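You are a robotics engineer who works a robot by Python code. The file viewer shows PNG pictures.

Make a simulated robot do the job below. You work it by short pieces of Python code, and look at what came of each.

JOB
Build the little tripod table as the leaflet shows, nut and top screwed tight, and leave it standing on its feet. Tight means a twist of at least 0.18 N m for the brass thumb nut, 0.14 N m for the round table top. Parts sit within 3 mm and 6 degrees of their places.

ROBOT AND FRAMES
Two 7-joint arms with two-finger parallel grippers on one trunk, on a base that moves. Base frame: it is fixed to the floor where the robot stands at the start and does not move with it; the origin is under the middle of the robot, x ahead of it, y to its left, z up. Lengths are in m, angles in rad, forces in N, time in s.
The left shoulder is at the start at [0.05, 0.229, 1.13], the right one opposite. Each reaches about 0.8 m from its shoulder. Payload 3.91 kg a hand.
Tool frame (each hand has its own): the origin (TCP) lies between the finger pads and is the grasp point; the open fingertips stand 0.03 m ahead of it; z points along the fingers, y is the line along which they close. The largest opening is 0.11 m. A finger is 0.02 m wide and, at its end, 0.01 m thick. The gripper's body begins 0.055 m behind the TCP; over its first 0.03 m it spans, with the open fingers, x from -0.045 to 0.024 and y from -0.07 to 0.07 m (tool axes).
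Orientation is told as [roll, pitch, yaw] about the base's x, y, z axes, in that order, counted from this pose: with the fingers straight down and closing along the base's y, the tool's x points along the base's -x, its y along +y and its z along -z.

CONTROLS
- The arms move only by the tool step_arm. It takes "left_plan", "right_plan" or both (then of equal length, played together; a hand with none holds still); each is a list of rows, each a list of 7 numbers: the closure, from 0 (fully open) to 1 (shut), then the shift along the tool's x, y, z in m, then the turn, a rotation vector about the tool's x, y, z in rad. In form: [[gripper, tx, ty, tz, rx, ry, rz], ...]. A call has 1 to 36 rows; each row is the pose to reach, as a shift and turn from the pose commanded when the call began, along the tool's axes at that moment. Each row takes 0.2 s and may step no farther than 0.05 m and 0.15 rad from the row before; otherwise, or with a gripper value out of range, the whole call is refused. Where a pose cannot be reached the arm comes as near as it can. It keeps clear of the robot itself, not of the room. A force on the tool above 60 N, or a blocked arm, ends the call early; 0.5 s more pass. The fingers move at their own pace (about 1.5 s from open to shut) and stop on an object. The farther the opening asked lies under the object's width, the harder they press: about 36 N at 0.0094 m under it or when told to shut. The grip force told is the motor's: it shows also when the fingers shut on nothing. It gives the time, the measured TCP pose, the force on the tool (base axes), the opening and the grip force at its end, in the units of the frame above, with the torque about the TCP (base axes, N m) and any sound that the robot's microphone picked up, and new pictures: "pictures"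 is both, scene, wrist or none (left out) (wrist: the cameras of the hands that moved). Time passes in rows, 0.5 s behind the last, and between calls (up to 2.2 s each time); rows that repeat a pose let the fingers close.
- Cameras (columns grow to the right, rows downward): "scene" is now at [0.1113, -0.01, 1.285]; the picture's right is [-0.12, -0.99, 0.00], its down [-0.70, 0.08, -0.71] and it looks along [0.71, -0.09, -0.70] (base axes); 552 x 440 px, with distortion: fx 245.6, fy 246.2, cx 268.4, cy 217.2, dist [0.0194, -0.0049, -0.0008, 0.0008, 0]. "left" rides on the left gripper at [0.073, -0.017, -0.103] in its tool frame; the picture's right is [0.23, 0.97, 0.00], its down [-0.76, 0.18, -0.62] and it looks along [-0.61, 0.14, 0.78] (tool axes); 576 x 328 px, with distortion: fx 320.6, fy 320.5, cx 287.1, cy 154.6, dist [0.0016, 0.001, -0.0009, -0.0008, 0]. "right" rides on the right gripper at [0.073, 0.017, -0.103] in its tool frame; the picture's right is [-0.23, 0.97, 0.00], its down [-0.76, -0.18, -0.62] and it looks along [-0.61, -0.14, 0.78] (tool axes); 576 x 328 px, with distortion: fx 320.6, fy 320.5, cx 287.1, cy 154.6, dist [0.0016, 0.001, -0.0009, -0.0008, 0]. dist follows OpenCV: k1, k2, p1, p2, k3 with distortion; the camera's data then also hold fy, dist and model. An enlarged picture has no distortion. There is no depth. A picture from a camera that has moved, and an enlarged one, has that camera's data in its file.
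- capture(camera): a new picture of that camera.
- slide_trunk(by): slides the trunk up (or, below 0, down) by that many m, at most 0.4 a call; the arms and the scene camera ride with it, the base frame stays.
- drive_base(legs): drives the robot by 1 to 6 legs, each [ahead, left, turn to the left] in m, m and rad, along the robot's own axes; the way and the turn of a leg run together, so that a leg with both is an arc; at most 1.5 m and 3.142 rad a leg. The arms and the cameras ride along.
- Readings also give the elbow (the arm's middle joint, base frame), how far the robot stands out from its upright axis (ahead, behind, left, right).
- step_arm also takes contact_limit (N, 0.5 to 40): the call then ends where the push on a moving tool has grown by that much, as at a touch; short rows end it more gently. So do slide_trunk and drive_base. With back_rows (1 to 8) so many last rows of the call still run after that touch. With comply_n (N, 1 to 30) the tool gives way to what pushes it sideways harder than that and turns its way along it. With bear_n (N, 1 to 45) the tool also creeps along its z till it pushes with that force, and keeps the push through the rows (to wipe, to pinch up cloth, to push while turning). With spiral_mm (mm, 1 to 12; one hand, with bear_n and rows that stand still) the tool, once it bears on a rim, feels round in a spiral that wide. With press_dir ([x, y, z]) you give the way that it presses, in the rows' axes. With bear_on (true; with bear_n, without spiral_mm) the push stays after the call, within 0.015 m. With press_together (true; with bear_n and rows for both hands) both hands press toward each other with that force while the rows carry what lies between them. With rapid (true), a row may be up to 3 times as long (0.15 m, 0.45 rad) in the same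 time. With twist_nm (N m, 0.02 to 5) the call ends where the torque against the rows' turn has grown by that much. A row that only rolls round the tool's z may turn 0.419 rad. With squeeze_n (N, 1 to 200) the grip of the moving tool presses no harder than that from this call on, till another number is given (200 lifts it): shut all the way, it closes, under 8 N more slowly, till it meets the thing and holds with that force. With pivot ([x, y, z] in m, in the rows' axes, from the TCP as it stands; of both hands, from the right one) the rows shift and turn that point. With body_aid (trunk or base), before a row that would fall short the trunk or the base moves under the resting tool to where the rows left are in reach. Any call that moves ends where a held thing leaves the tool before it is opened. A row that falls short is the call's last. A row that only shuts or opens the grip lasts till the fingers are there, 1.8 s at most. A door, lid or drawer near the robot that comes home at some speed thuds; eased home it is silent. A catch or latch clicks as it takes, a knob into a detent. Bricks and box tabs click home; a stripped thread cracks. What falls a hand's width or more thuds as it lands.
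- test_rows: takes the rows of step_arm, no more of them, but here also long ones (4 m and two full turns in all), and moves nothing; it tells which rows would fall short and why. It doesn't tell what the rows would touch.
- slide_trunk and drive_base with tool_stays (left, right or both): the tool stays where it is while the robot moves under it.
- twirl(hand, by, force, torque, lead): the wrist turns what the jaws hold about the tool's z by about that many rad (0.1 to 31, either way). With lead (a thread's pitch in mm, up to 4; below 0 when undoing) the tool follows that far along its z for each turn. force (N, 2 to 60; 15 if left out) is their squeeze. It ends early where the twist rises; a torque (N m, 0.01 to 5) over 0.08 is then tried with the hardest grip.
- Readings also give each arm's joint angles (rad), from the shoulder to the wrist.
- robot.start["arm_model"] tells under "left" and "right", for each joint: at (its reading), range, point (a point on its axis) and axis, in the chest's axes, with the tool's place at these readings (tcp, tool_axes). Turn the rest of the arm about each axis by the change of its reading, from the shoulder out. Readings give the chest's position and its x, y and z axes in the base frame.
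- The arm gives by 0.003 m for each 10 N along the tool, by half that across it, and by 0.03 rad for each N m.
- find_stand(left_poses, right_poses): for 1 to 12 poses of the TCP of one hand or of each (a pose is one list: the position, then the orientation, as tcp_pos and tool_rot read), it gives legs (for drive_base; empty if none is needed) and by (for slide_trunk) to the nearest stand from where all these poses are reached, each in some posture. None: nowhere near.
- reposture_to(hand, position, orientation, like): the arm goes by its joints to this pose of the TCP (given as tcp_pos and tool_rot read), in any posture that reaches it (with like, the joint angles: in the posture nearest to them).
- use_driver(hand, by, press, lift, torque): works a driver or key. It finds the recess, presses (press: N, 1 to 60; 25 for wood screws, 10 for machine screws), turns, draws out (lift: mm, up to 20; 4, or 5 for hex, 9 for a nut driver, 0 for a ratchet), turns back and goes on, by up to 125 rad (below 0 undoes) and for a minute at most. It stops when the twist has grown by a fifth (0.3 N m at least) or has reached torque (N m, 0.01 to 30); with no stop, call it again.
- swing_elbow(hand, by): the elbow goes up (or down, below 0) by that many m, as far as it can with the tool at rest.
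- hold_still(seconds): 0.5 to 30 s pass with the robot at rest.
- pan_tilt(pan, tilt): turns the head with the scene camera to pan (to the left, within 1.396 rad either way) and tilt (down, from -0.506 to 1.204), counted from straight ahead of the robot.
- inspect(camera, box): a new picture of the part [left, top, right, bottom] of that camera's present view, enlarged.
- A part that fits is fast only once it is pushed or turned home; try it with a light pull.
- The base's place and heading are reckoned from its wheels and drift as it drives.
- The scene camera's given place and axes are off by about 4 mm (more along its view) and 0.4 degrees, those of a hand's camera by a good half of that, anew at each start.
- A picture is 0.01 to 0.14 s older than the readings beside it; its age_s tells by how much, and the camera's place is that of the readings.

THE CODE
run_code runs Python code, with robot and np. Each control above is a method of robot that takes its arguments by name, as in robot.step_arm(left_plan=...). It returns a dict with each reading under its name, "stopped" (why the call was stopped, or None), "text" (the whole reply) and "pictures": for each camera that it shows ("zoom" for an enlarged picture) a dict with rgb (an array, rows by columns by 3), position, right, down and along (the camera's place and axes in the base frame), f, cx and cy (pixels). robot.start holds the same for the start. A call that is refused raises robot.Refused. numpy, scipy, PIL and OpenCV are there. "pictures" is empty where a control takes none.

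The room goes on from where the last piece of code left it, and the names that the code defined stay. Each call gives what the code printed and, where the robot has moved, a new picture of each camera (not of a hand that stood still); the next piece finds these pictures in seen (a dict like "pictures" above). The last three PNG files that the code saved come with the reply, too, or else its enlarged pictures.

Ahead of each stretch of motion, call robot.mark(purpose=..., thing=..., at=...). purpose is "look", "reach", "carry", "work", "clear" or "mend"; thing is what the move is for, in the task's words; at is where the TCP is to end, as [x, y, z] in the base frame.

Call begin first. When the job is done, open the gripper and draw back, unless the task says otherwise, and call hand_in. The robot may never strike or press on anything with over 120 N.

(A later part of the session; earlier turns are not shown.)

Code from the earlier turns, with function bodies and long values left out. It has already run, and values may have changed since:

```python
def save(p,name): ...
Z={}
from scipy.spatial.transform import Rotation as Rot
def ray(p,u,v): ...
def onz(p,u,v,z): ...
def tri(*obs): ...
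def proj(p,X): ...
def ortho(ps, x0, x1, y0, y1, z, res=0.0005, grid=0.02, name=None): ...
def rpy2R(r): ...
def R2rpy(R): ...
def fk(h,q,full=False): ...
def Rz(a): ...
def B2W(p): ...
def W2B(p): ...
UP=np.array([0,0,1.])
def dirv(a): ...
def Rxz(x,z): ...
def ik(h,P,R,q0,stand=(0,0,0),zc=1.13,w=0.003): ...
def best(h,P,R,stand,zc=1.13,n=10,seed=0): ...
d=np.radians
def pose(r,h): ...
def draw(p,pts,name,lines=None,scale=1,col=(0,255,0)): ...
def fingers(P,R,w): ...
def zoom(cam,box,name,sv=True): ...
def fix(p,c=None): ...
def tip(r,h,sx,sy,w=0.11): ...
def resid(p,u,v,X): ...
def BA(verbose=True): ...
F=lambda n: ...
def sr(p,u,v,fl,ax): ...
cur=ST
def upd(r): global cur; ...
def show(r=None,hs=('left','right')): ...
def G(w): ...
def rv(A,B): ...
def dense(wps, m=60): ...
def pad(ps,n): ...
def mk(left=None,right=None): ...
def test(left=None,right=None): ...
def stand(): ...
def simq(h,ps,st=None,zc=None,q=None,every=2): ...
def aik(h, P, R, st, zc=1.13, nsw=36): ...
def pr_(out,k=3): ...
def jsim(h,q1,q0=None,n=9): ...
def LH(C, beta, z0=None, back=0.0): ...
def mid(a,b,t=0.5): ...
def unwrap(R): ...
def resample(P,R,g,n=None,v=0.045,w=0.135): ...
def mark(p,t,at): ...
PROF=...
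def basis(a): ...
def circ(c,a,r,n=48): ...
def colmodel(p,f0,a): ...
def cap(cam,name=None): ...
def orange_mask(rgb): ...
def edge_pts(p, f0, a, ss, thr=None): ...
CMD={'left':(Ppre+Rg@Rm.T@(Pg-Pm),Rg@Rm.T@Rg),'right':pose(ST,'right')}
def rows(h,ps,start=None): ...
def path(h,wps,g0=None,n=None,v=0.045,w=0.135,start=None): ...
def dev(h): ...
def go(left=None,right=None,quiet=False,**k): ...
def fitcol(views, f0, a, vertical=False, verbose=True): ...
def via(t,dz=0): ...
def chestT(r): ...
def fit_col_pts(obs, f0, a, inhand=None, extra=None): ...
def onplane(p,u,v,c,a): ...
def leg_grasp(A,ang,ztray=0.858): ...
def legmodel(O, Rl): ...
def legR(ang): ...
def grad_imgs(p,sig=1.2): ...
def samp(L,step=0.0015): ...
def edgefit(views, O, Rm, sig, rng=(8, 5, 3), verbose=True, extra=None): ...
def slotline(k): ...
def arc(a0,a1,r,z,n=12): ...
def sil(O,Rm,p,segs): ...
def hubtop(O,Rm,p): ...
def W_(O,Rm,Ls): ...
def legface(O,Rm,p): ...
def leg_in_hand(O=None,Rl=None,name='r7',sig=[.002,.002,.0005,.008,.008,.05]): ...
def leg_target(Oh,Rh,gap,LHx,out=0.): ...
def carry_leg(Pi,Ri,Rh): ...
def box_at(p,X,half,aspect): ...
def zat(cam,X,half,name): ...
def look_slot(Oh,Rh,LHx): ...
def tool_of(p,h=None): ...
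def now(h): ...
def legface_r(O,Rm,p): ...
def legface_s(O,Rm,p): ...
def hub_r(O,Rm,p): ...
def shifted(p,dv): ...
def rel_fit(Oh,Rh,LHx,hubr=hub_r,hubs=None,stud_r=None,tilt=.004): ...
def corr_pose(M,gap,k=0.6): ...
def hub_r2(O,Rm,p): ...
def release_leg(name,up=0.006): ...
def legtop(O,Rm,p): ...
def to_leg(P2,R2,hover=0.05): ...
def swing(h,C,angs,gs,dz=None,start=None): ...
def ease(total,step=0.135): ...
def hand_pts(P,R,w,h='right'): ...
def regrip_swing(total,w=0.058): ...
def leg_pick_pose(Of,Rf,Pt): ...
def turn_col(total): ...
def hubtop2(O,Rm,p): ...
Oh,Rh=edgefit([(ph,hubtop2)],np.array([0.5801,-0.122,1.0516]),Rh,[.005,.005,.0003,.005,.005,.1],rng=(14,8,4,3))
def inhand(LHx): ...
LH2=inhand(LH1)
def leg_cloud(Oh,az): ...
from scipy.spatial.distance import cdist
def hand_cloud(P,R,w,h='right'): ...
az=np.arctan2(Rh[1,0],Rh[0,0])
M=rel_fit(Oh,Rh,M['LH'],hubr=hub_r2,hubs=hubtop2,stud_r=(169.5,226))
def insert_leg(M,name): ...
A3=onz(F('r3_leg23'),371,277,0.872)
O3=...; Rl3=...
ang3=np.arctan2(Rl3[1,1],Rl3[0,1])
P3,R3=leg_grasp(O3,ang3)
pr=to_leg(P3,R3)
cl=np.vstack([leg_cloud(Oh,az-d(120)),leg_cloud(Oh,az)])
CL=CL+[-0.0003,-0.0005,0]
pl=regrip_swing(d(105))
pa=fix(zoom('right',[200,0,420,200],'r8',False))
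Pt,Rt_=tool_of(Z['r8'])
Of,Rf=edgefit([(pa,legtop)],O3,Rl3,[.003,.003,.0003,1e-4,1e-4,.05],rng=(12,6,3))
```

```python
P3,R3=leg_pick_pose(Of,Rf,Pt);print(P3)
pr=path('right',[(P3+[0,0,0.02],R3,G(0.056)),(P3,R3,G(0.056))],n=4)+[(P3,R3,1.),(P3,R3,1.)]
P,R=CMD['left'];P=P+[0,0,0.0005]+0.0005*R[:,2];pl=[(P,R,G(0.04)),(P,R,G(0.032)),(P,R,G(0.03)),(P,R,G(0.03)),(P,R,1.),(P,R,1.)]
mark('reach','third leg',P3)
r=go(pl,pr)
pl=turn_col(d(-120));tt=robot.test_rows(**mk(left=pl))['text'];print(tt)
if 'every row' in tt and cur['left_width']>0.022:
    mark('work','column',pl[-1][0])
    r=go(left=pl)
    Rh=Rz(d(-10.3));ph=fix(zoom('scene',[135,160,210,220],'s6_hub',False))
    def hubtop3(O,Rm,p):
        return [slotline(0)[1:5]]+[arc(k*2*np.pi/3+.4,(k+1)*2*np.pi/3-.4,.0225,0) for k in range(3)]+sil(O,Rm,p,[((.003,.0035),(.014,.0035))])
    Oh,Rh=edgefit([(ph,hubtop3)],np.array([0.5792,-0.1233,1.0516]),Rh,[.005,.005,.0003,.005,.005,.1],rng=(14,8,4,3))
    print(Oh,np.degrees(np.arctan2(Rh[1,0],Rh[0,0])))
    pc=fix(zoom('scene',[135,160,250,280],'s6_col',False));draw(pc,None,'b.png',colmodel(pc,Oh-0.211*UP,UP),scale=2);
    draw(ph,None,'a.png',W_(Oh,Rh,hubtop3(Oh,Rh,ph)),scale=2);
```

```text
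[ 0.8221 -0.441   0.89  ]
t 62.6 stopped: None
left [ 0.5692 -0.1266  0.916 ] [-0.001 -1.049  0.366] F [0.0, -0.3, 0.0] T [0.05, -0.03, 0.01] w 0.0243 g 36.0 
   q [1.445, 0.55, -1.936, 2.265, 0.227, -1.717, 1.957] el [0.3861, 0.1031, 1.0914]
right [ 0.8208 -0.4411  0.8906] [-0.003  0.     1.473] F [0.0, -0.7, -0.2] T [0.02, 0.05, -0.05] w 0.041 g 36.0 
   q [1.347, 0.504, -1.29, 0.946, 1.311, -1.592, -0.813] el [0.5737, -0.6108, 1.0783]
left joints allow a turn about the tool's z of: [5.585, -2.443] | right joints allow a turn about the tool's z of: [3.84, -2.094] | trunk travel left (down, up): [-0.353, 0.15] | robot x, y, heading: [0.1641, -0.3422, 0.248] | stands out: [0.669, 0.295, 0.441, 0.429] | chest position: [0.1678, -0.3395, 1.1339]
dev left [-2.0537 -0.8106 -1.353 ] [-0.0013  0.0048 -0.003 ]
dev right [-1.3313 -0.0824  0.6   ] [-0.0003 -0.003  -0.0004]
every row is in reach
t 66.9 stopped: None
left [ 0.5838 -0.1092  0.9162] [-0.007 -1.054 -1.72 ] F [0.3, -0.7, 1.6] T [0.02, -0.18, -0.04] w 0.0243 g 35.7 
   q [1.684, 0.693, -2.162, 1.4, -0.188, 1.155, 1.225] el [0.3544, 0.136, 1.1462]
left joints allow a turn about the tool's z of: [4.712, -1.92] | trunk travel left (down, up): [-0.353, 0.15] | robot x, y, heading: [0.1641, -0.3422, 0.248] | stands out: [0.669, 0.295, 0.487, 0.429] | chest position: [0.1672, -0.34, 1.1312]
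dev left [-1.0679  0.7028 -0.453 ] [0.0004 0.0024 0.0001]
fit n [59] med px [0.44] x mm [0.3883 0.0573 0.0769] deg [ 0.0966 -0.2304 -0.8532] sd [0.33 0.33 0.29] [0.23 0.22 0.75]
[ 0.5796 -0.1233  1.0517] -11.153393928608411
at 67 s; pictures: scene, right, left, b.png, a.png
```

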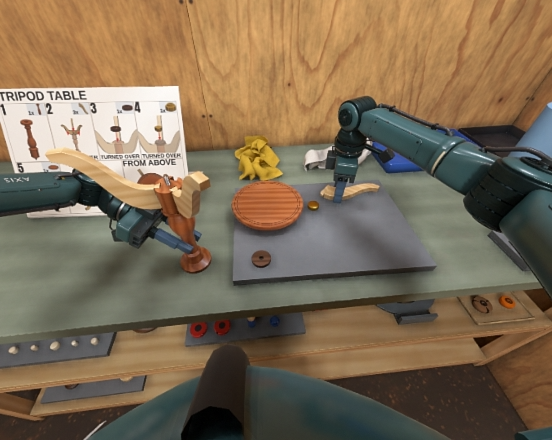

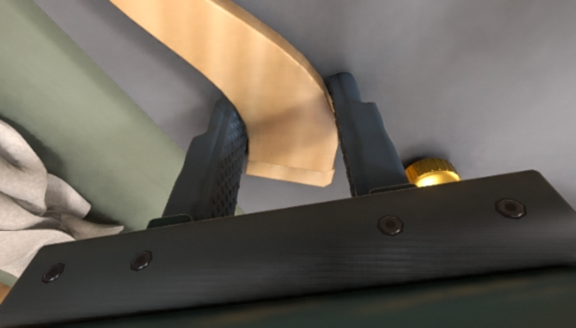

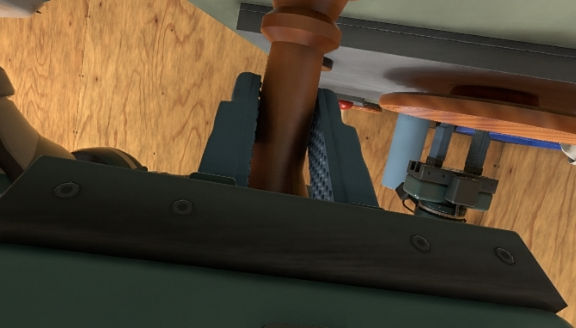

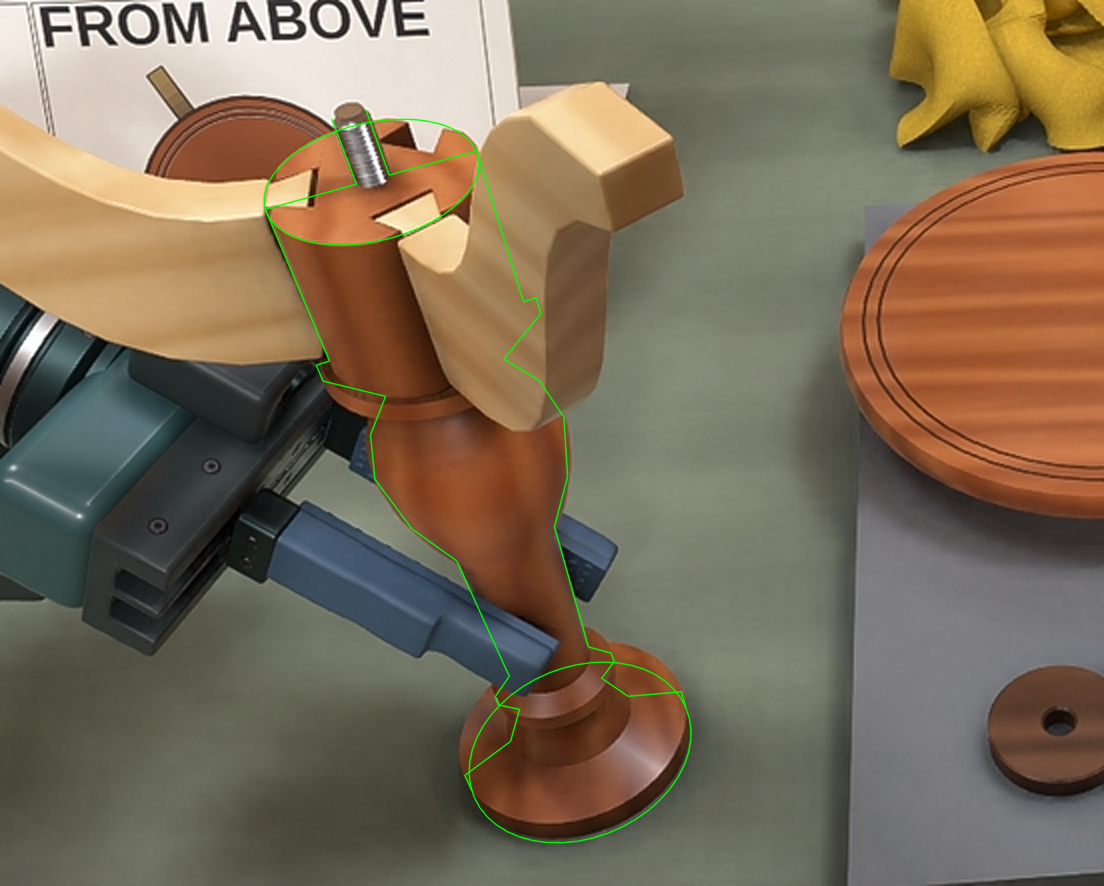

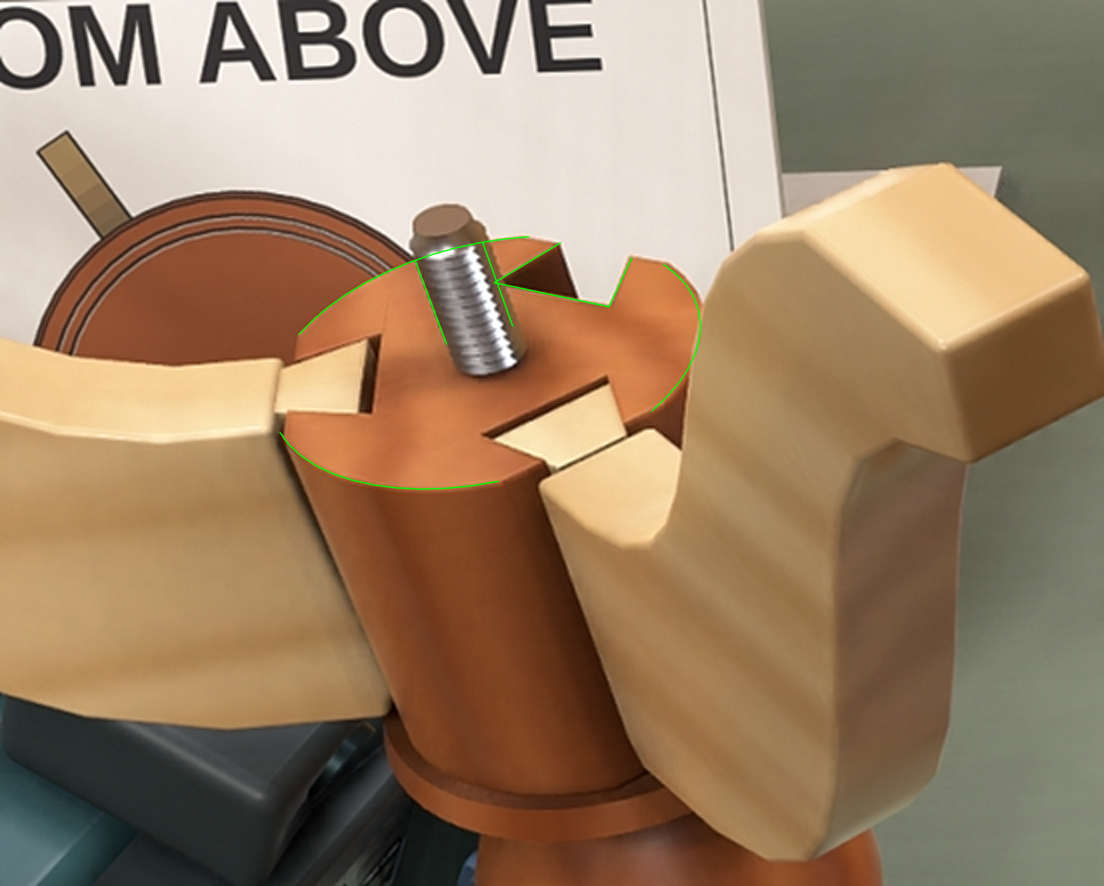

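```python
zoom('left',[370,55,576,170],'l10_top',False)
LH3=inhand(LH2);print(LH3)
OFF=np.array([0.004,0.0,-0.0005]);Rh=Rz(d(-10.9))
Pi,Ri=leg_target(Oh+OFF,Rh,0.004,LH3)
ps=carry_leg(Pi,Ri,Rh);test(right=ps)
az=d(-10.9);cl=np.vstack([leg_cloud(Oh,az-d(120)),leg_cloud(Oh,az+d(120))])
print([round(cdist(hand_cloud(P,R,0.041),cl).min()-0.007,3) for P,R,g in ps[12:]])
print([round(np.vstack(legmodel(P+R@LH3[0],R@LH3[1]))[:,2].min(),3) for P,R,g in ps[:10]])
mark('carry','third leg',Pi-[0,0,0.048])
r=go(right=ps)
M=rel_fit(Oh,Rh,LH3,hubr=hub_r2,hubs=hubtop3)
```

```text
fit n [102] med px [0.27] x mm [-1.0316 -0.263  -0.1022] deg [ 0.0433 -0.1087 -0.9831] sd [0.23 0.18 0.23] [0.32 0.32 0.25]
(array([-0.0177, -0.0226,  0.0234]), array([[ 0.9028,  0.4301, -0.0041],
       [ 0.4301, -0.9028, -0.0042],
       [-0.0055,  0.002 , -1.    ]]))
turn 132.49520649644012
20 rows: every row is in reach
[np.float64(0.143), np.float64(0.13), np.float64(0.117), np.float64(0.102), np.float64(0.086), np.float64(0.069), np.float64(0.045), np.float64(0.033)]
[np.float64(0.881), np.float64(0.913), np.float64(0.933), np.float64(0.95), np.float64(0.963), np.float64(0.975), np.float64(0.986), np.float64(0.998), np.float64(1.009), np.float64(1.019)]
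t 71.4 stopped: None
right [ 0.6257 -0.1551  1.0861] [-1.574  0.446  2.956] F [0.0, 1.0, -0.5] T [-0.03, 0.04, 0.03] w 0.041 g 35.3 
   q [1.178, 0.576, -1.26, 1.918, 0.684, -0.225, -1.424] el [0.5561, -0.6344, 1.0352]
right joints allow a turn about the tool's z of: [4.538, -4.189] | trunk travel left (down, up): [-0.353, 0.15] | robot x, y, heading: [0.1641, -0.3422, 0.248] | stands out: [0.574, 0.295, 0.487, 0.447] | chest position: [0.1675, -0.3392, 1.1327]
dev right [-0.3052  0.0123 -0.2656] [ 0.0006 -0.0015  0.0005]
fit n [100] med px [0.44] x mm [-0.134  -0.1359  0.0038] deg [-0.0547 -0.0738  0.1233] sd [0.22 0.18 0.23] [0.33 0.32 0.25]
fit n [71] med px [0.31] x mm [ 1.2446  1.1404 -0.4098] deg [ 0. -0. -0.] sd [0.84 0.66 0.79] [0.01 0.01 0.01]
fit n [60] med px [0.49] x mm [ 0.0742 -0.3428  0.0899] deg [ 0.0715 -0.1181 -0.3221] sd [0.33 0.33 0.29] [0.2  0.2  0.84]
hub [ 0.5783 -0.1238  1.0506] -11.222153633404849 [-0.0023 -0.0008  1.    ] 
lead end rel (radial,tang,up) mm [2.8898 2.4848 2.7638] turn needed (hub axes) deg [ 0.1612 -0.1341 -0.19  ]
at 71 s; pictures: scene, right, a.png, b.png
```

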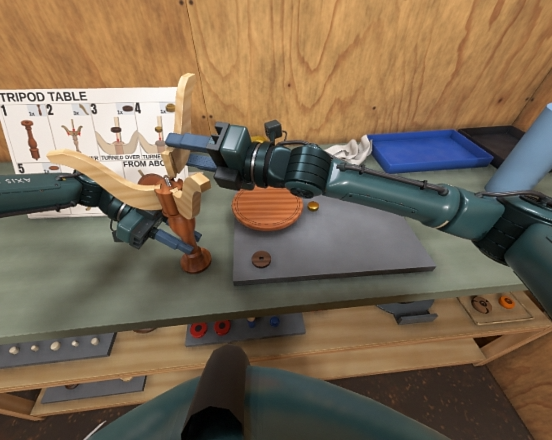

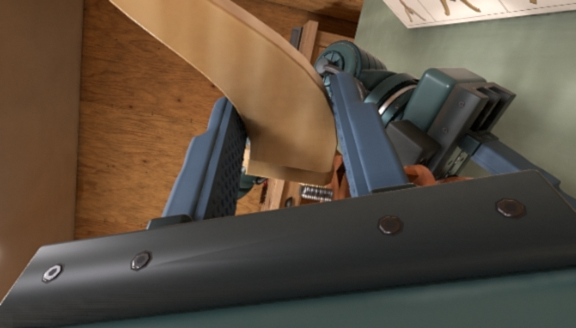

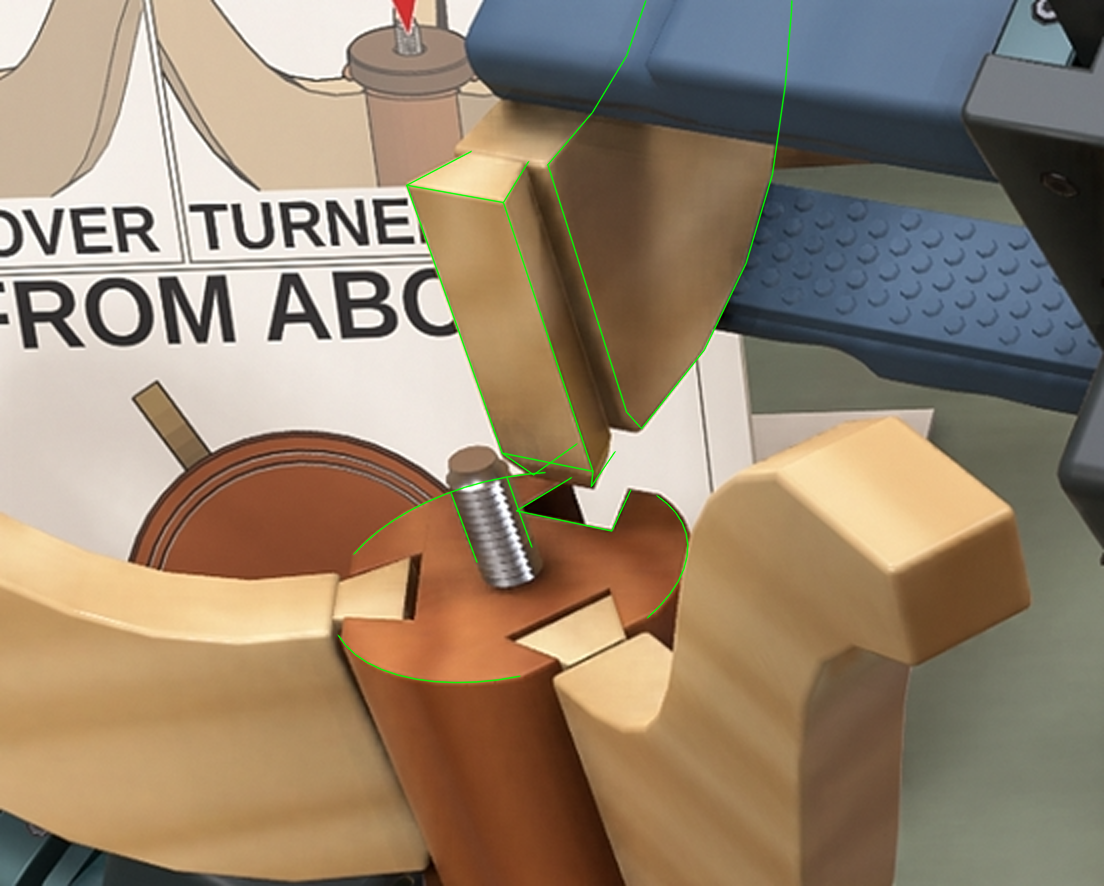

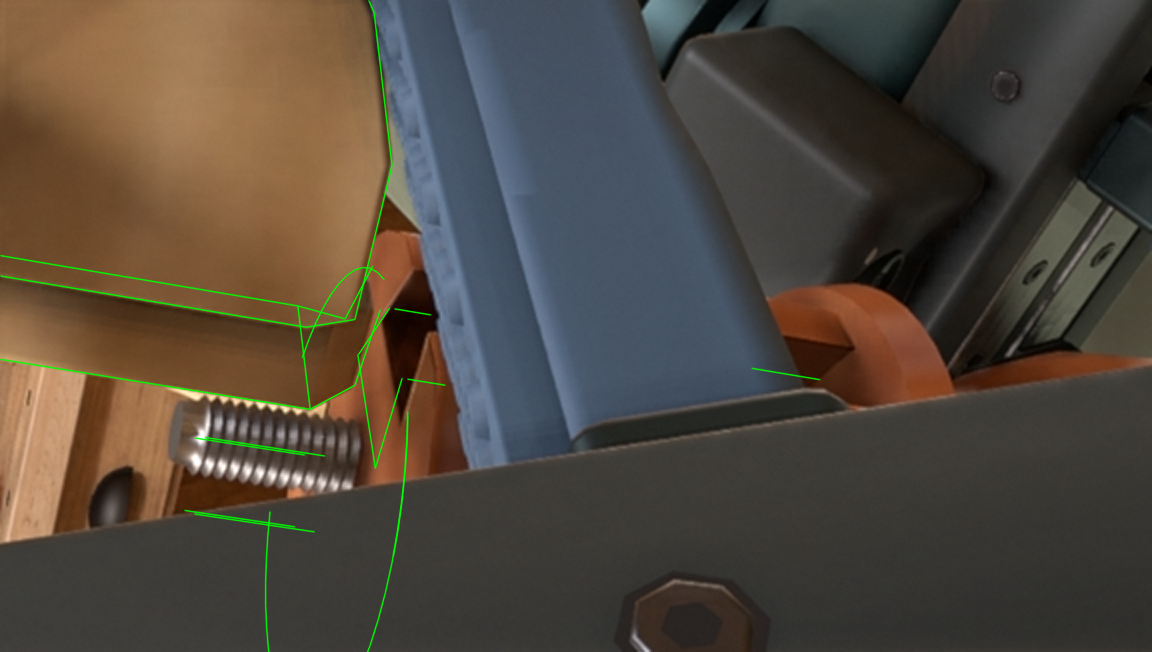

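```python
M=rel_fit(Oh,Rh,M['LH'],hubr=hub_r2,hubs=hubtop3,stud_r=(175.5,229))
```

```text
fit n [101] med px [0.45] x mm [ 0.0138 -0.0116  0.0049] deg [-0.0496 -0.0633 -0.0013] sd [0.23 0.18 0.23] [0.33 0.32 0.25]
fit n [71] med px [0.32] x mm [ 1.2109  1.1888 -0.4078] deg [ 0. -0. -0.] sd [0.84 0.66 0.79] [0.01 0.01 0.01]
fit n [60] med px [0.44] x mm [ 0.0578 -0.3563  0.0927] deg [ 0.0721 -0.1245 -0.3112] sd [0.33 0.33 0.29] [0.2  0.2  0.84]
tri [ 0.5813 -0.1217  1.0485] [0.0003, 0.0003]
fit n [61, 30] med px [0.6, 0.27] x mm [ 0.0304 -0.0104 -0.2136] deg [-0.0055 -0.17   -0.8634] sd [0.08 0.1  0.09] [0.18 0.18 0.6 ]
hub [ 0.5813 -0.1218  1.0483] -12.074805074145722 [-0.0053 -0.0001  1.    ] 
lead end rel (radial,tang,up) mm [0.3805 0.1586 4.9912] turn needed (hub axes) deg [ 0.2069 -0.31   -0.9795]
at 71 s; pictures: a.png, b.png
```

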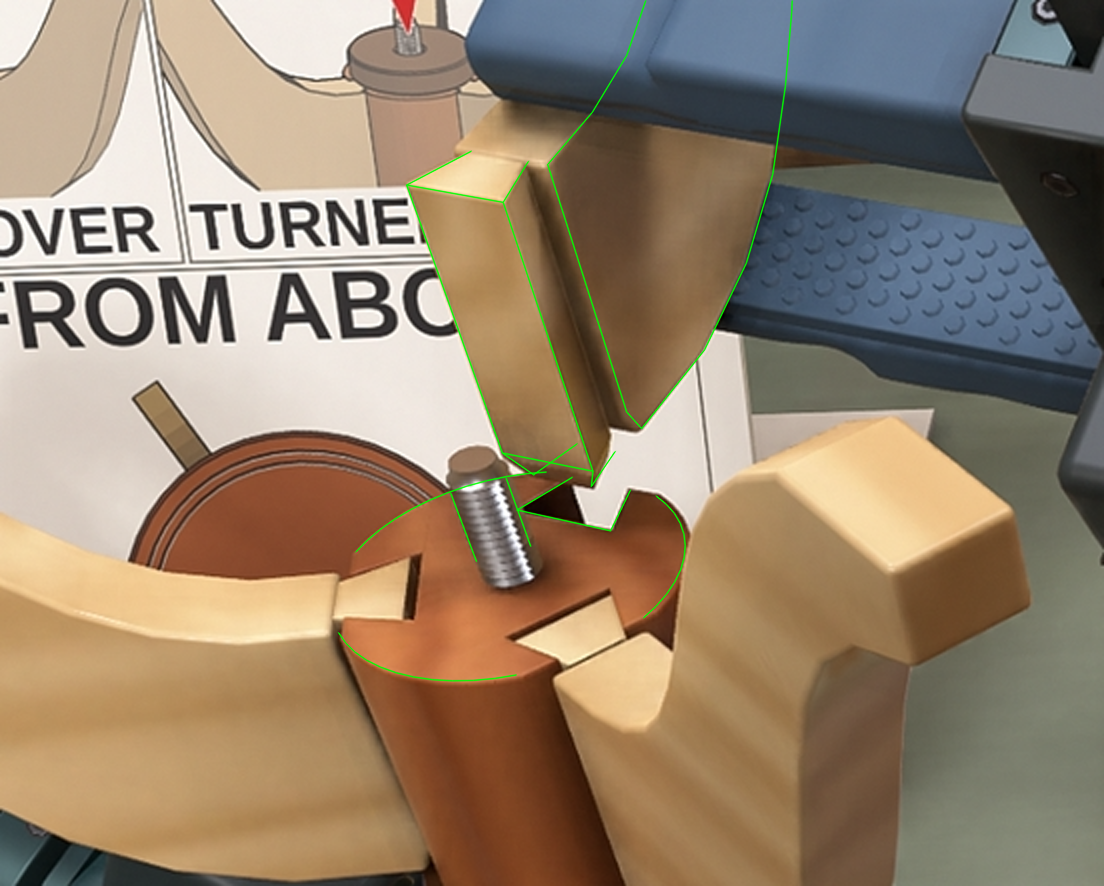

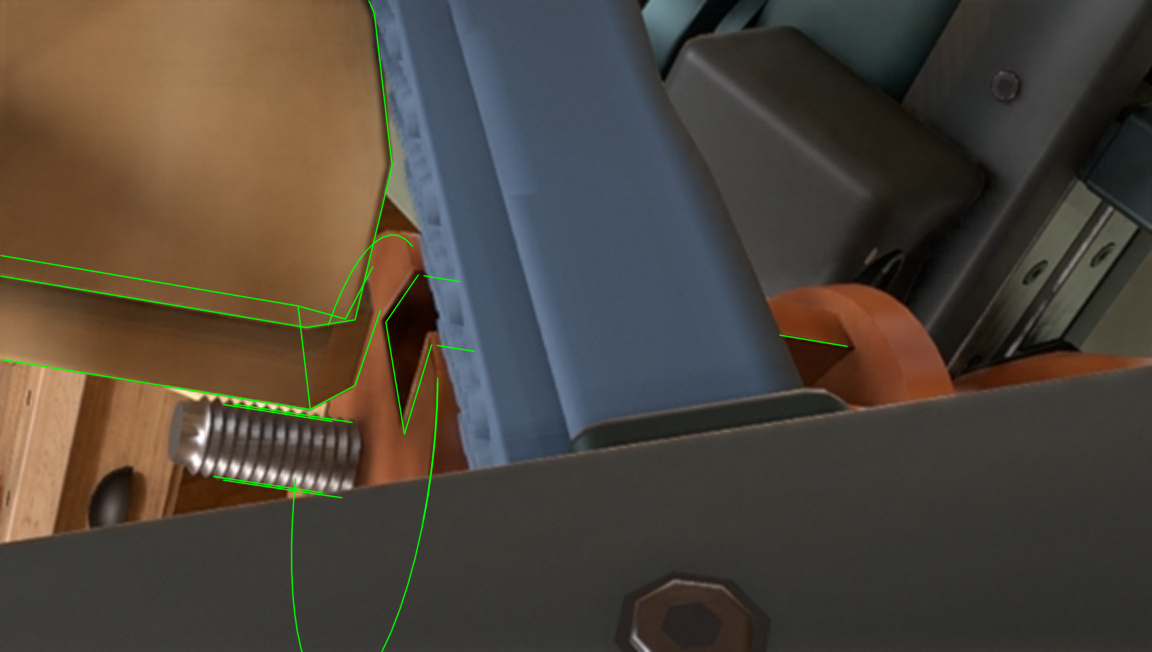

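```python
M['rel']=np.array([0.0002,-0.0001,0.005]);M['er']=M['er']*[1,1,0]
Pn=insert_leg(M,'third leg')
zoom('scene',[145,160,215,216],'a');
```

```text
t 75.1 stopped: None
right [ 0.6252 -0.1554  1.0366] [-1.581  0.438  2.951] F [1.2, 0.8, 7.5] T [0.08, 0.15, -0.06] w 0.041 g 35.9 
   q [1.047, 0.565, -1.264, 1.874, 0.59, -0.145, -1.452] el [0.5405, -0.638, 1.0009]
right joints allow a turn about the tool's z of: [4.538, -4.014] | trunk travel left (down, up): [-0.353, 0.15] | robot x, y, heading: [0.1641, -0.3422, 0.248] | stands out: [0.573, 0.295, 0.487, 0.444] | chest position: [0.1672, -0.3394, 1.1328]
dev right [-0.5542 -0.3888  5.7062] [ 0.0071  0.0082 -0.0015]
[ 0.6258 -0.155   1.0829] [0.8, 0.0, 2.9] [-0.07, -0.12, -0.01]
at 75 s; pictures: scene, right, a.png
```

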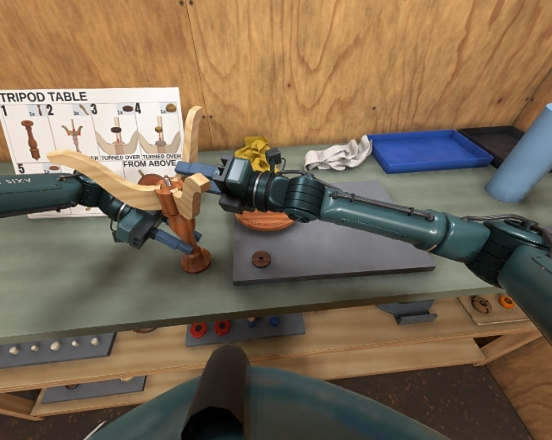

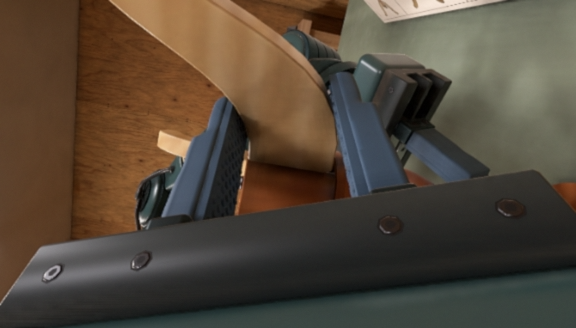

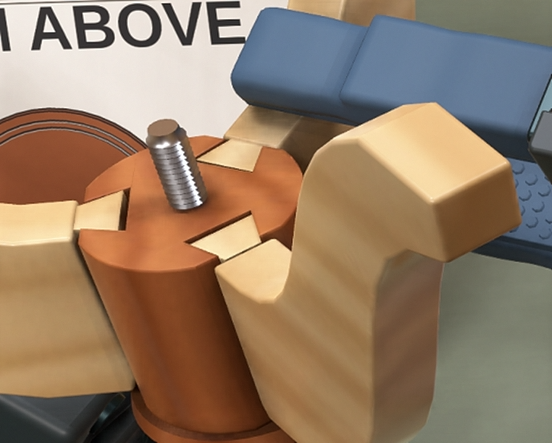

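```python
r=release_leg('third leg',up=0.005)
pw=fix(zoom('scene',[235,235,290,279],'s11_w',False))
def washer_m(O,Rm,p): return [arc(0,2*np.pi,0.0195,0,40),arc(0,2*np.pi,0.0045,0,14)]
Ow,_=edgefit([(pw,washer_m)],np.array([0.589,-0.268,0.8655]),np.eye(3),[.005,.005,1e-4,1e-4,1e-4,1e-4],rng=(14,7,4));print(Ow)
draw(pw,None,'a.png',W_(Ow,np.eye(3),washer_m(0,0,0)),scale=2)
st,zc=stand();q0=np.array(cur['right_joint angles'])
HUB=np.array([0.582,-0.1215,1.049])
for dz in (0,0.1):
  for yaw in (60,100):
    for P in (Ow*[1,1,0]+[0,0,0.891],HUB+[0,0,0.13],HUB+[0,0,0.035]):
        q,e,mg,el=ik('right',P,rpy2R([0,0,d(yaw)]),[1.5,0.6,-1.5,1.5,1.4,-1.6,-0.3],st,zc+dz,w=0.001);print(dz,yaw,P.round(3),q.round(2),round(e,4),round(mg,2),el.round(2))
```

```text
t 76.8 stopped: None
right [ 0.627  -0.2064  1.0409] [-1.575  0.443  2.954] F [0.3, 0.0, -0.1] T [-0.04, 0.0, 0.02] w 0.0565 g 0.1 
   q [1.096, 0.75, -1.314, 1.983, 0.632, -0.075, -1.421] el [0.5311, -0.686, 1.0247]
right joints allow a turn about the tool's z of: [5.76, -4.014] | trunk travel left (down, up): [-0.353, 0.15] | robot x, y, heading: [0.1641, -0.3422, 0.248] | stands out: [0.574, 0.295, 0.487, 0.491] | chest position: [0.1675, -0.3392, 1.1327]
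dev right [-0.2027 -0.2333  0.004 ] [ 0.0008  0.0043 -0.0011]
fit n [82] med px [1.14] x mm [-0.9834  0.4294  0.0177] deg [ 0.     -0.0001  0.    ] sd [0.11 0.09 0.1 ] [0.01 0.01 0.01]
[ 0.588  -0.2676  0.8655]
0 60 [ 0.588 -0.268  0.891] [ 1.37  0.37 -1.5   1.73  1.39 -1.6   0.55] 0.0 0.41 [ 0.34 -0.32 -0.06]
0 60 [ 0.582 -0.122  1.179] [ 1.96 -0.25 -1.28  0.79  1.72 -1.97  0.34] 0.0 0.04 [ 0.32 -0.13  0.12]
0 60 [ 0.582 -0.122  1.084] [ 1.77 -0.16 -1.35  1.06  1.65 -1.83  0.46] 0.0 0.18 [ 0.35 -0.16  0.06]
0 100 [ 0.588 -0.268  0.891] [ 1.4   0.37 -1.54  1.73  1.41 -1.57 -0.14] 0.0 0.44 [ 0.34 -0.32 -0.05]
0 100 [ 0.582 -0.122  1.179] [ 1.95 -0.26 -1.26  0.79  1.7  -1.97 -0.36] 0.0 0.03 [ 0.32 -0.13  0.12]
0 100 [ 0.582 -0.122  1.084] [ 1.76 -0.16 -1.34  1.06  1.64 -1.83 -0.24] 0.0 0.17 [ 0.35 -0.16  0.06]
0.1 60 [ 0.588 -0.268  0.891] [ 1.18  0.35 -1.57  1.62  1.2  -1.46  0.5 ] 0.0 0.54 [ 0.33 -0.32 -0.11]
0.1 60 [ 0.582 -0.122  1.179] [ 1.76 -0.16 -1.36  1.07  1.65 -1.82  0.46] 0.0 0.19 [ 0.35 -0.16  0.06]
0.1 60 [ 0.582 -0.122  1.084] [ 1.57 -0.12 -1.43  1.18  1.52 -1.7   0.5 ] 0.0 0.28 [ 0.36 -0.17  0.  ]
0.1 100 [ 0.588 -0.268  0.891] [ 1.24  0.34 -1.64  1.62  1.24 -1.41 -0.18] 0.0 0.59 [ 0.33 -0.31 -0.1 ]
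0.1 100 [ 0.582 -0.122  1.179] [ 1.75 -0.16 -1.35  1.07  1.64 -1.83 -0.24] 0.0 0.18 [ 0.35 -0.16  0.06]
0.1 100 [ 0.582 -0.122  1.084] [ 1.58 -0.12 -1.44  1.18  1.53 -1.69 -0.2 ] 0.0 0.28 [ 0.36 -0.17  0.01]
at 77 s; pictures: scene, right, a.png
```

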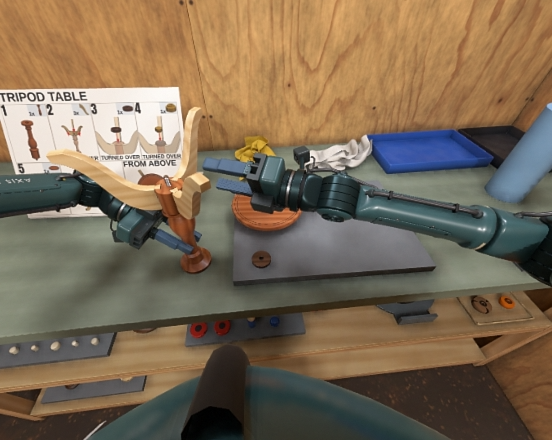

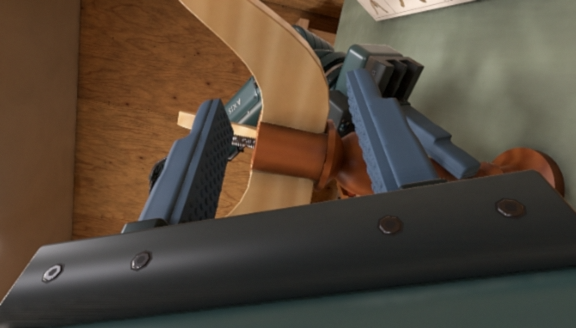

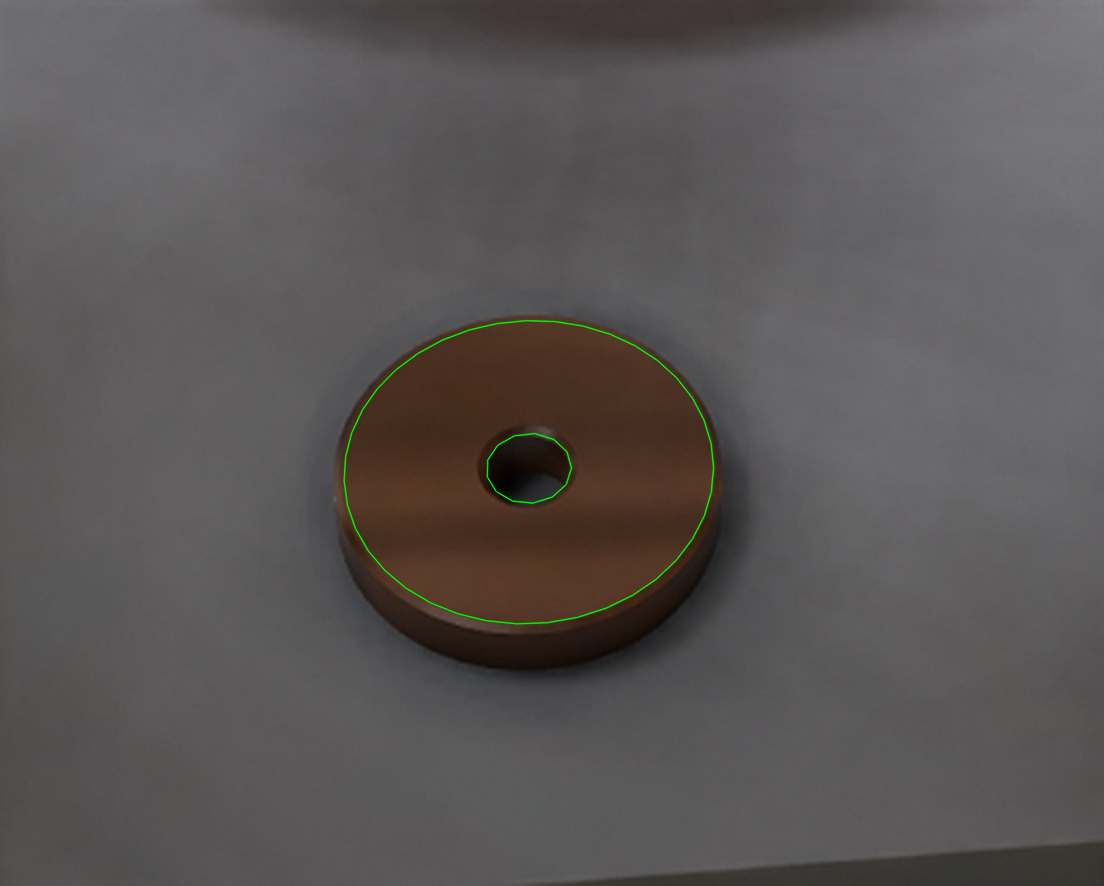

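```python
az=d(-11)
def table_cloud(H,az):
    L=[leg_cloud(H,az+k*d(120)) for k in range(3)]
    L+=[circ(H+(s-0.211)*UP,UP,max(r-0.007,0.001),16) for s,r in PROF]
    return np.vstack(L)
TC=table_cloud(HUB,az)
def clr(ps,w,h='right',cl=None): return [round(float(cdist(hand_cloud(P,R,w,h),TC if cl is None else cl).min()-0.007),3) for P,R,g in ps]
Rw=rpy2R([0,0,d(109)]);Pw=np.array([Ow[0]+0.001,Ow[1]+0.001,0.8905]);g=G(0.058)
P,R=CMD['right'];w_=rv(R,Rw);Rt=lambda t:R@Rot.from_rotvec(t*w_).as_matrix()
pr=path('right',[(np.array([0.612,-0.255,1.01]),Rt(.45),g),(Pw+[0,0,0.05],Rw,g)])
c=clr(pr,0.058);print(c);print([round(hand_pts(P,R,0.058)[:,2].min(),3) for P,R,g_ in pr]);test(right=pr)
if min(c)>0.02:
    mark('reach','washer',Pw)
    r=go(right=pr)
    pa=zat('right',Ow,70,'r12');Pt,Rt_=tool_of(Z['r12'])
    def washer_m(O,Rm,p): return [arc(0,2*np.pi,0.0200,0,40),arc(0,2*np.pi,0.0053,0,14)]
    Of,_=edgefit([(pa,washer_m)],Ow,np.eye(3),[.005,.005,1e-4,1e-4,1e-4,1e-4],rng=(16,8,4));print(Of,Pt)
    draw(pa,None,'a.png',W_(Of,np.eye(3),washer_m(0,0,0)),scale=2)
```

```text
[0.041, 0.047, 0.051, 0.057, 0.063, 0.067, 0.068, 0.065, 0.062, 0.061, 0.06, 0.055, 0.05, 0.046, 0.045, 0.046, 0.046]
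[np.float64(0.968), np.float64(0.969), np.float64(0.972), np.float64(0.974), np.float64(0.975), np.float64(0.969), np.float64(0.963), np.float64(0.958), np.float64(0.952), np.float64(0.946), np.float64(0.94), np.float64(0.934), np.float64(0.929), np.float64(0.923), np.float64(0.917), np.float64(0.913), np.float64(0.91)]
17 rows: every row is in reach
t 80.6 stopped: None
right [ 0.5876 -0.2668  0.9409] [-0.001  0.     1.897] F [0.2, 0.5, 0.4] T [0.03, -0.01, 0.03] w 0.0572 g 0.1 
   q [1.368, 0.351, -1.34, 1.74, 1.405, -1.756, -0.298] el [0.5774, -0.5606, 1.0798]
right joints allow a turn about the tool's z of: [3.316, -2.618] | trunk travel left (down, up): [-0.353, 0.15] | robot x, y, heading: [0.1641, -0.3422, 0.248] | stands out: [0.574, 0.295, 0.486, 0.377] | chest position: [0.1673, -0.3405, 1.1347]
dev right [-1.4166 -0.2294  0.4   ] [ 0.0003 -0.0009 -0.0054]
fit n [91] med px [0.87] x mm [-0.4074 -0.1622 -0.0993] deg [-0.0002  0.      0.    ] sd [0.05 0.06 0.1 ] [0.01 0.01 0.01]
[ 0.5876 -0.2677  0.8654] [ 0.5887 -0.2662  0.9396]
at 81 s; pictures: scene, right, a.png
```

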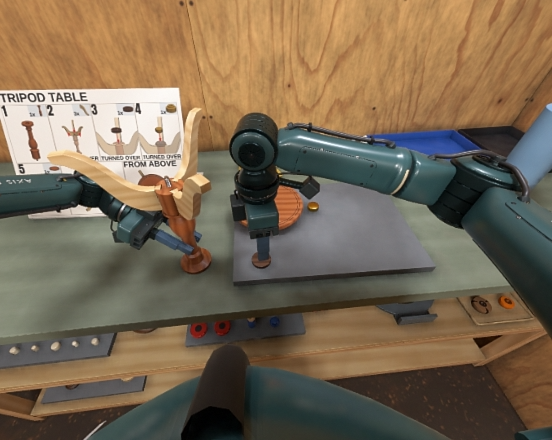

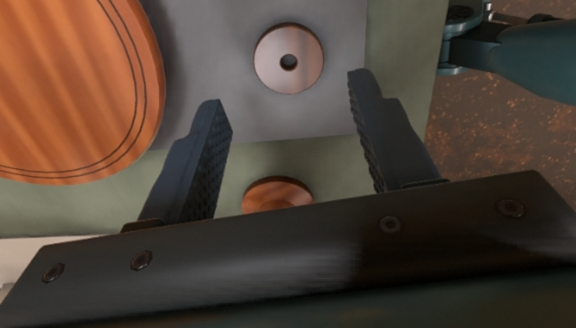

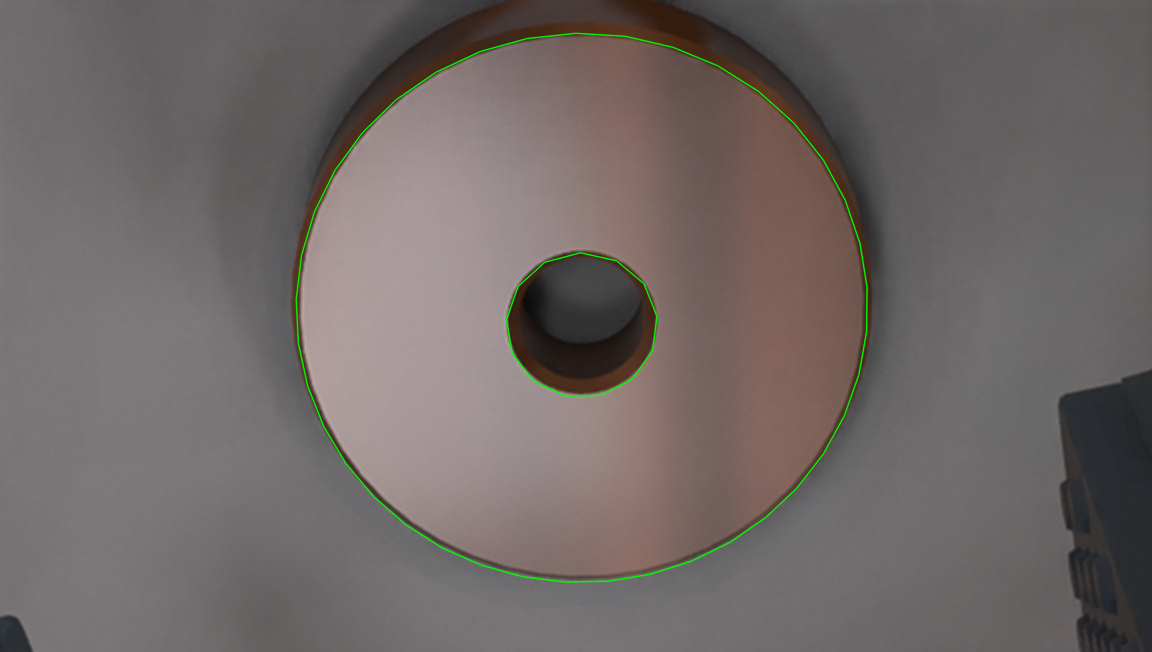

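```python
Pw=CMD['right'][0]+(Of-Pt);Pw[2]=0.890
pr=path('right',[(Pw+[0,0,0.02],Rw,G(0.055)),(Pw,Rw,G(0.055))],n=4)+[(Pw,Rw,1.),(Pw,Rw,1.)]
mark('reach','washer',Pw)
r=go(right=pr)
pa=zat('right',Of,90,'r12');Pt,Rt_=tool_of(Z['r12'])
def washer_m(O,Rm,p): return [arc(0,2*np.pi,0.0197,0,40),arc(0,2*np.pi,0.0052,0,14)]
Of,_=edgefit([(pa,washer_m)],Pt+Rt_@[0,0,0.0238],np.eye(3),[.003,.003,5e-4,1e-4,1e-4,1e-4],rng=(12,6,3));WH=Rt_.T@(Of-Pt);print(WH)
draw(pa,None,'a.png',W_(Of,np.eye(3),washer_m(0,0,0)),scale=2)
Ph=HUB+[0,0,0.017+0.012+0.008]+[0,0,0.0238];Ph[:2]-=(Rw@WH)[:2]
pr=path('right',[(Pw+[0,0,0.05],Rw,1),(Pw+[0.012,0.005,0.17],Rw,1),(np.array([0.598,-0.20,1.115]),Rw,1),(Ph,Rw,1)])
print(Ph,clr(pr,0.041));test(right=pr)
```

```text
t 82.4 stopped: None
right [ 0.588  -0.269   0.8906] [-0.001 -0.002  1.897] F [0.7, -0.6, 0.2] T [-0.03, 0.0, 0.02] w 0.0394 g 35.9 
   q [1.281, 0.361, -1.398, 1.733, 1.312, -1.677, -0.316] el [0.5707, -0.5689, 1.0538]
right joints allow a turn about the tool's z of: [3.491, -2.618] | trunk travel left (down, up): [-0.353, 0.15] | robot x, y, heading: [0.1641, -0.3422, 0.248] | stands out: [0.574, 0.295, 0.486, 0.379] | chest position: [0.1674, -0.3406, 1.1346]
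dev right [ 0.1062 -0.8556  0.6   ] [ 0.0022 -0.0003 -0.0054]
fit n [90] med px [0.47] x mm [ 0.0213 -0.4513  0.8984] deg [ 0.      0.0001 -0.    ] sd [0.04 0.11 0.19] [0.01 0.01 0.01]
[0.0004 0.0001 0.0229]
[ 0.582  -0.121   1.1098] [0.047, 0.044, 0.043, 0.046, 0.037, 0.035, 0.016, 0.017, 0.017]
9 rows: every row is in reach
at 82 s; pictures: scene, right, a.png
```

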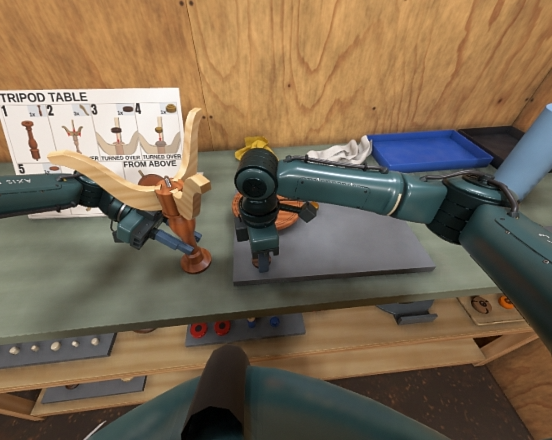

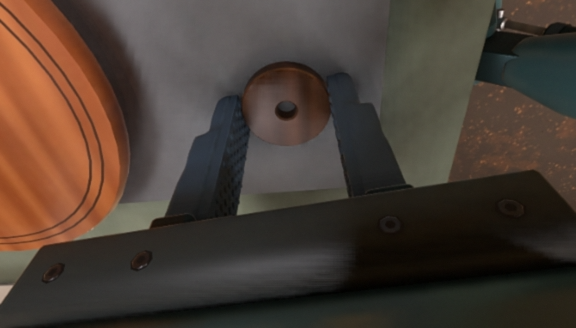

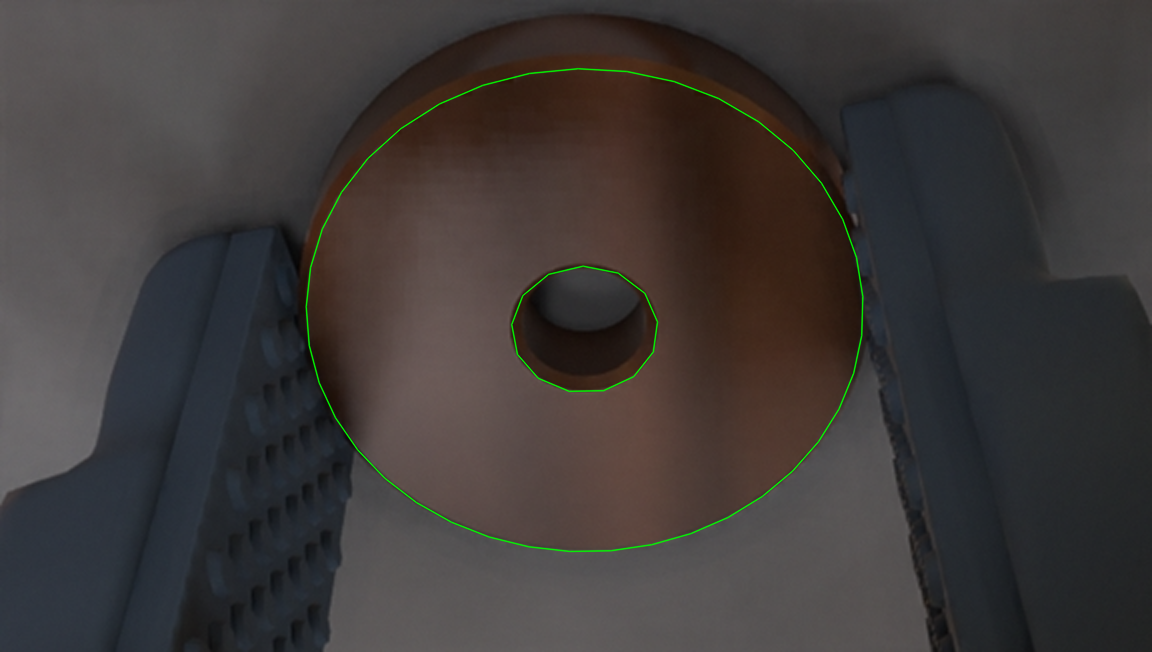

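```python
Pv=Ph+0.048*Rw[:,0]
pr=path('right',[(Pw+[0,0,0.05],Rw,1),(Pw+[0.014,0.004,0.185],Rw,1),(Pv,Rw,1)],v=0.04)
print(Pv,clr(pr,0.041));test(right=pr)
mark('carry','washer',Ph-[0,0,0.029])
r=go(right=pr)
pa=zat('scene',HUB+[0,-0.01,0.01],50,'sx');pb=zat('right',HUB,80,'rx');Pt,Rt_=tool_of(Z['rx']);Rh=Rz(az)
def wmodel(c,R=np.eye(3)): return [circ(c,UP,.0205),circ(c-0.008*UP,UP,.0205),circ(c,UP,.0044)]
def studm(H): return [circ(H+.017*UP,UP,.0028),circ(H,UP,.0039)]
for p,n in((pa,'a.png'),(pb,'b.png')): draw(p,None,n,W_(HUB,Rh,[slotline(k) for k in range(3)]+[arc(0,2*np.pi,.0225,0,48)])+studm(HUB)+wmodel(Pt+Rt_@WH),scale=2)
```

```text
[ 0.5976 -0.1664  1.1098] [0.047, 0.045, 0.042, 0.045, 0.048, 0.038, 0.028, 0.021, 0.017]
9 rows: every row is in reach
t 84.7 stopped: None
right [ 0.6    -0.1664  1.1088] [-0.002 -0.002  1.897] F [0.8, 0.7, -0.3] T [-0.02, -0.03, -0.01] w 0.0394 g 35.8 
   q [1.861, -0.014, -1.422, 1.173, 1.787, -1.808, -0.417] el [0.5543, -0.4558, 1.2239]
right joints allow a turn about the tool's z of: [3.491, -2.443] | trunk travel left (down, up): [-0.353, 0.15] | robot x, y, heading: [0.1641, -0.3422, 0.248] | stands out: [0.573, 0.295, 0.487, 0.295] | chest position: [0.1666, -0.3396, 1.131]
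dev right [ 2.3962  0.0344 -1.    ] [ 0.0025 -0.0012 -0.0054]
at 85 s; pictures: scene, right, a.png, b.png
```

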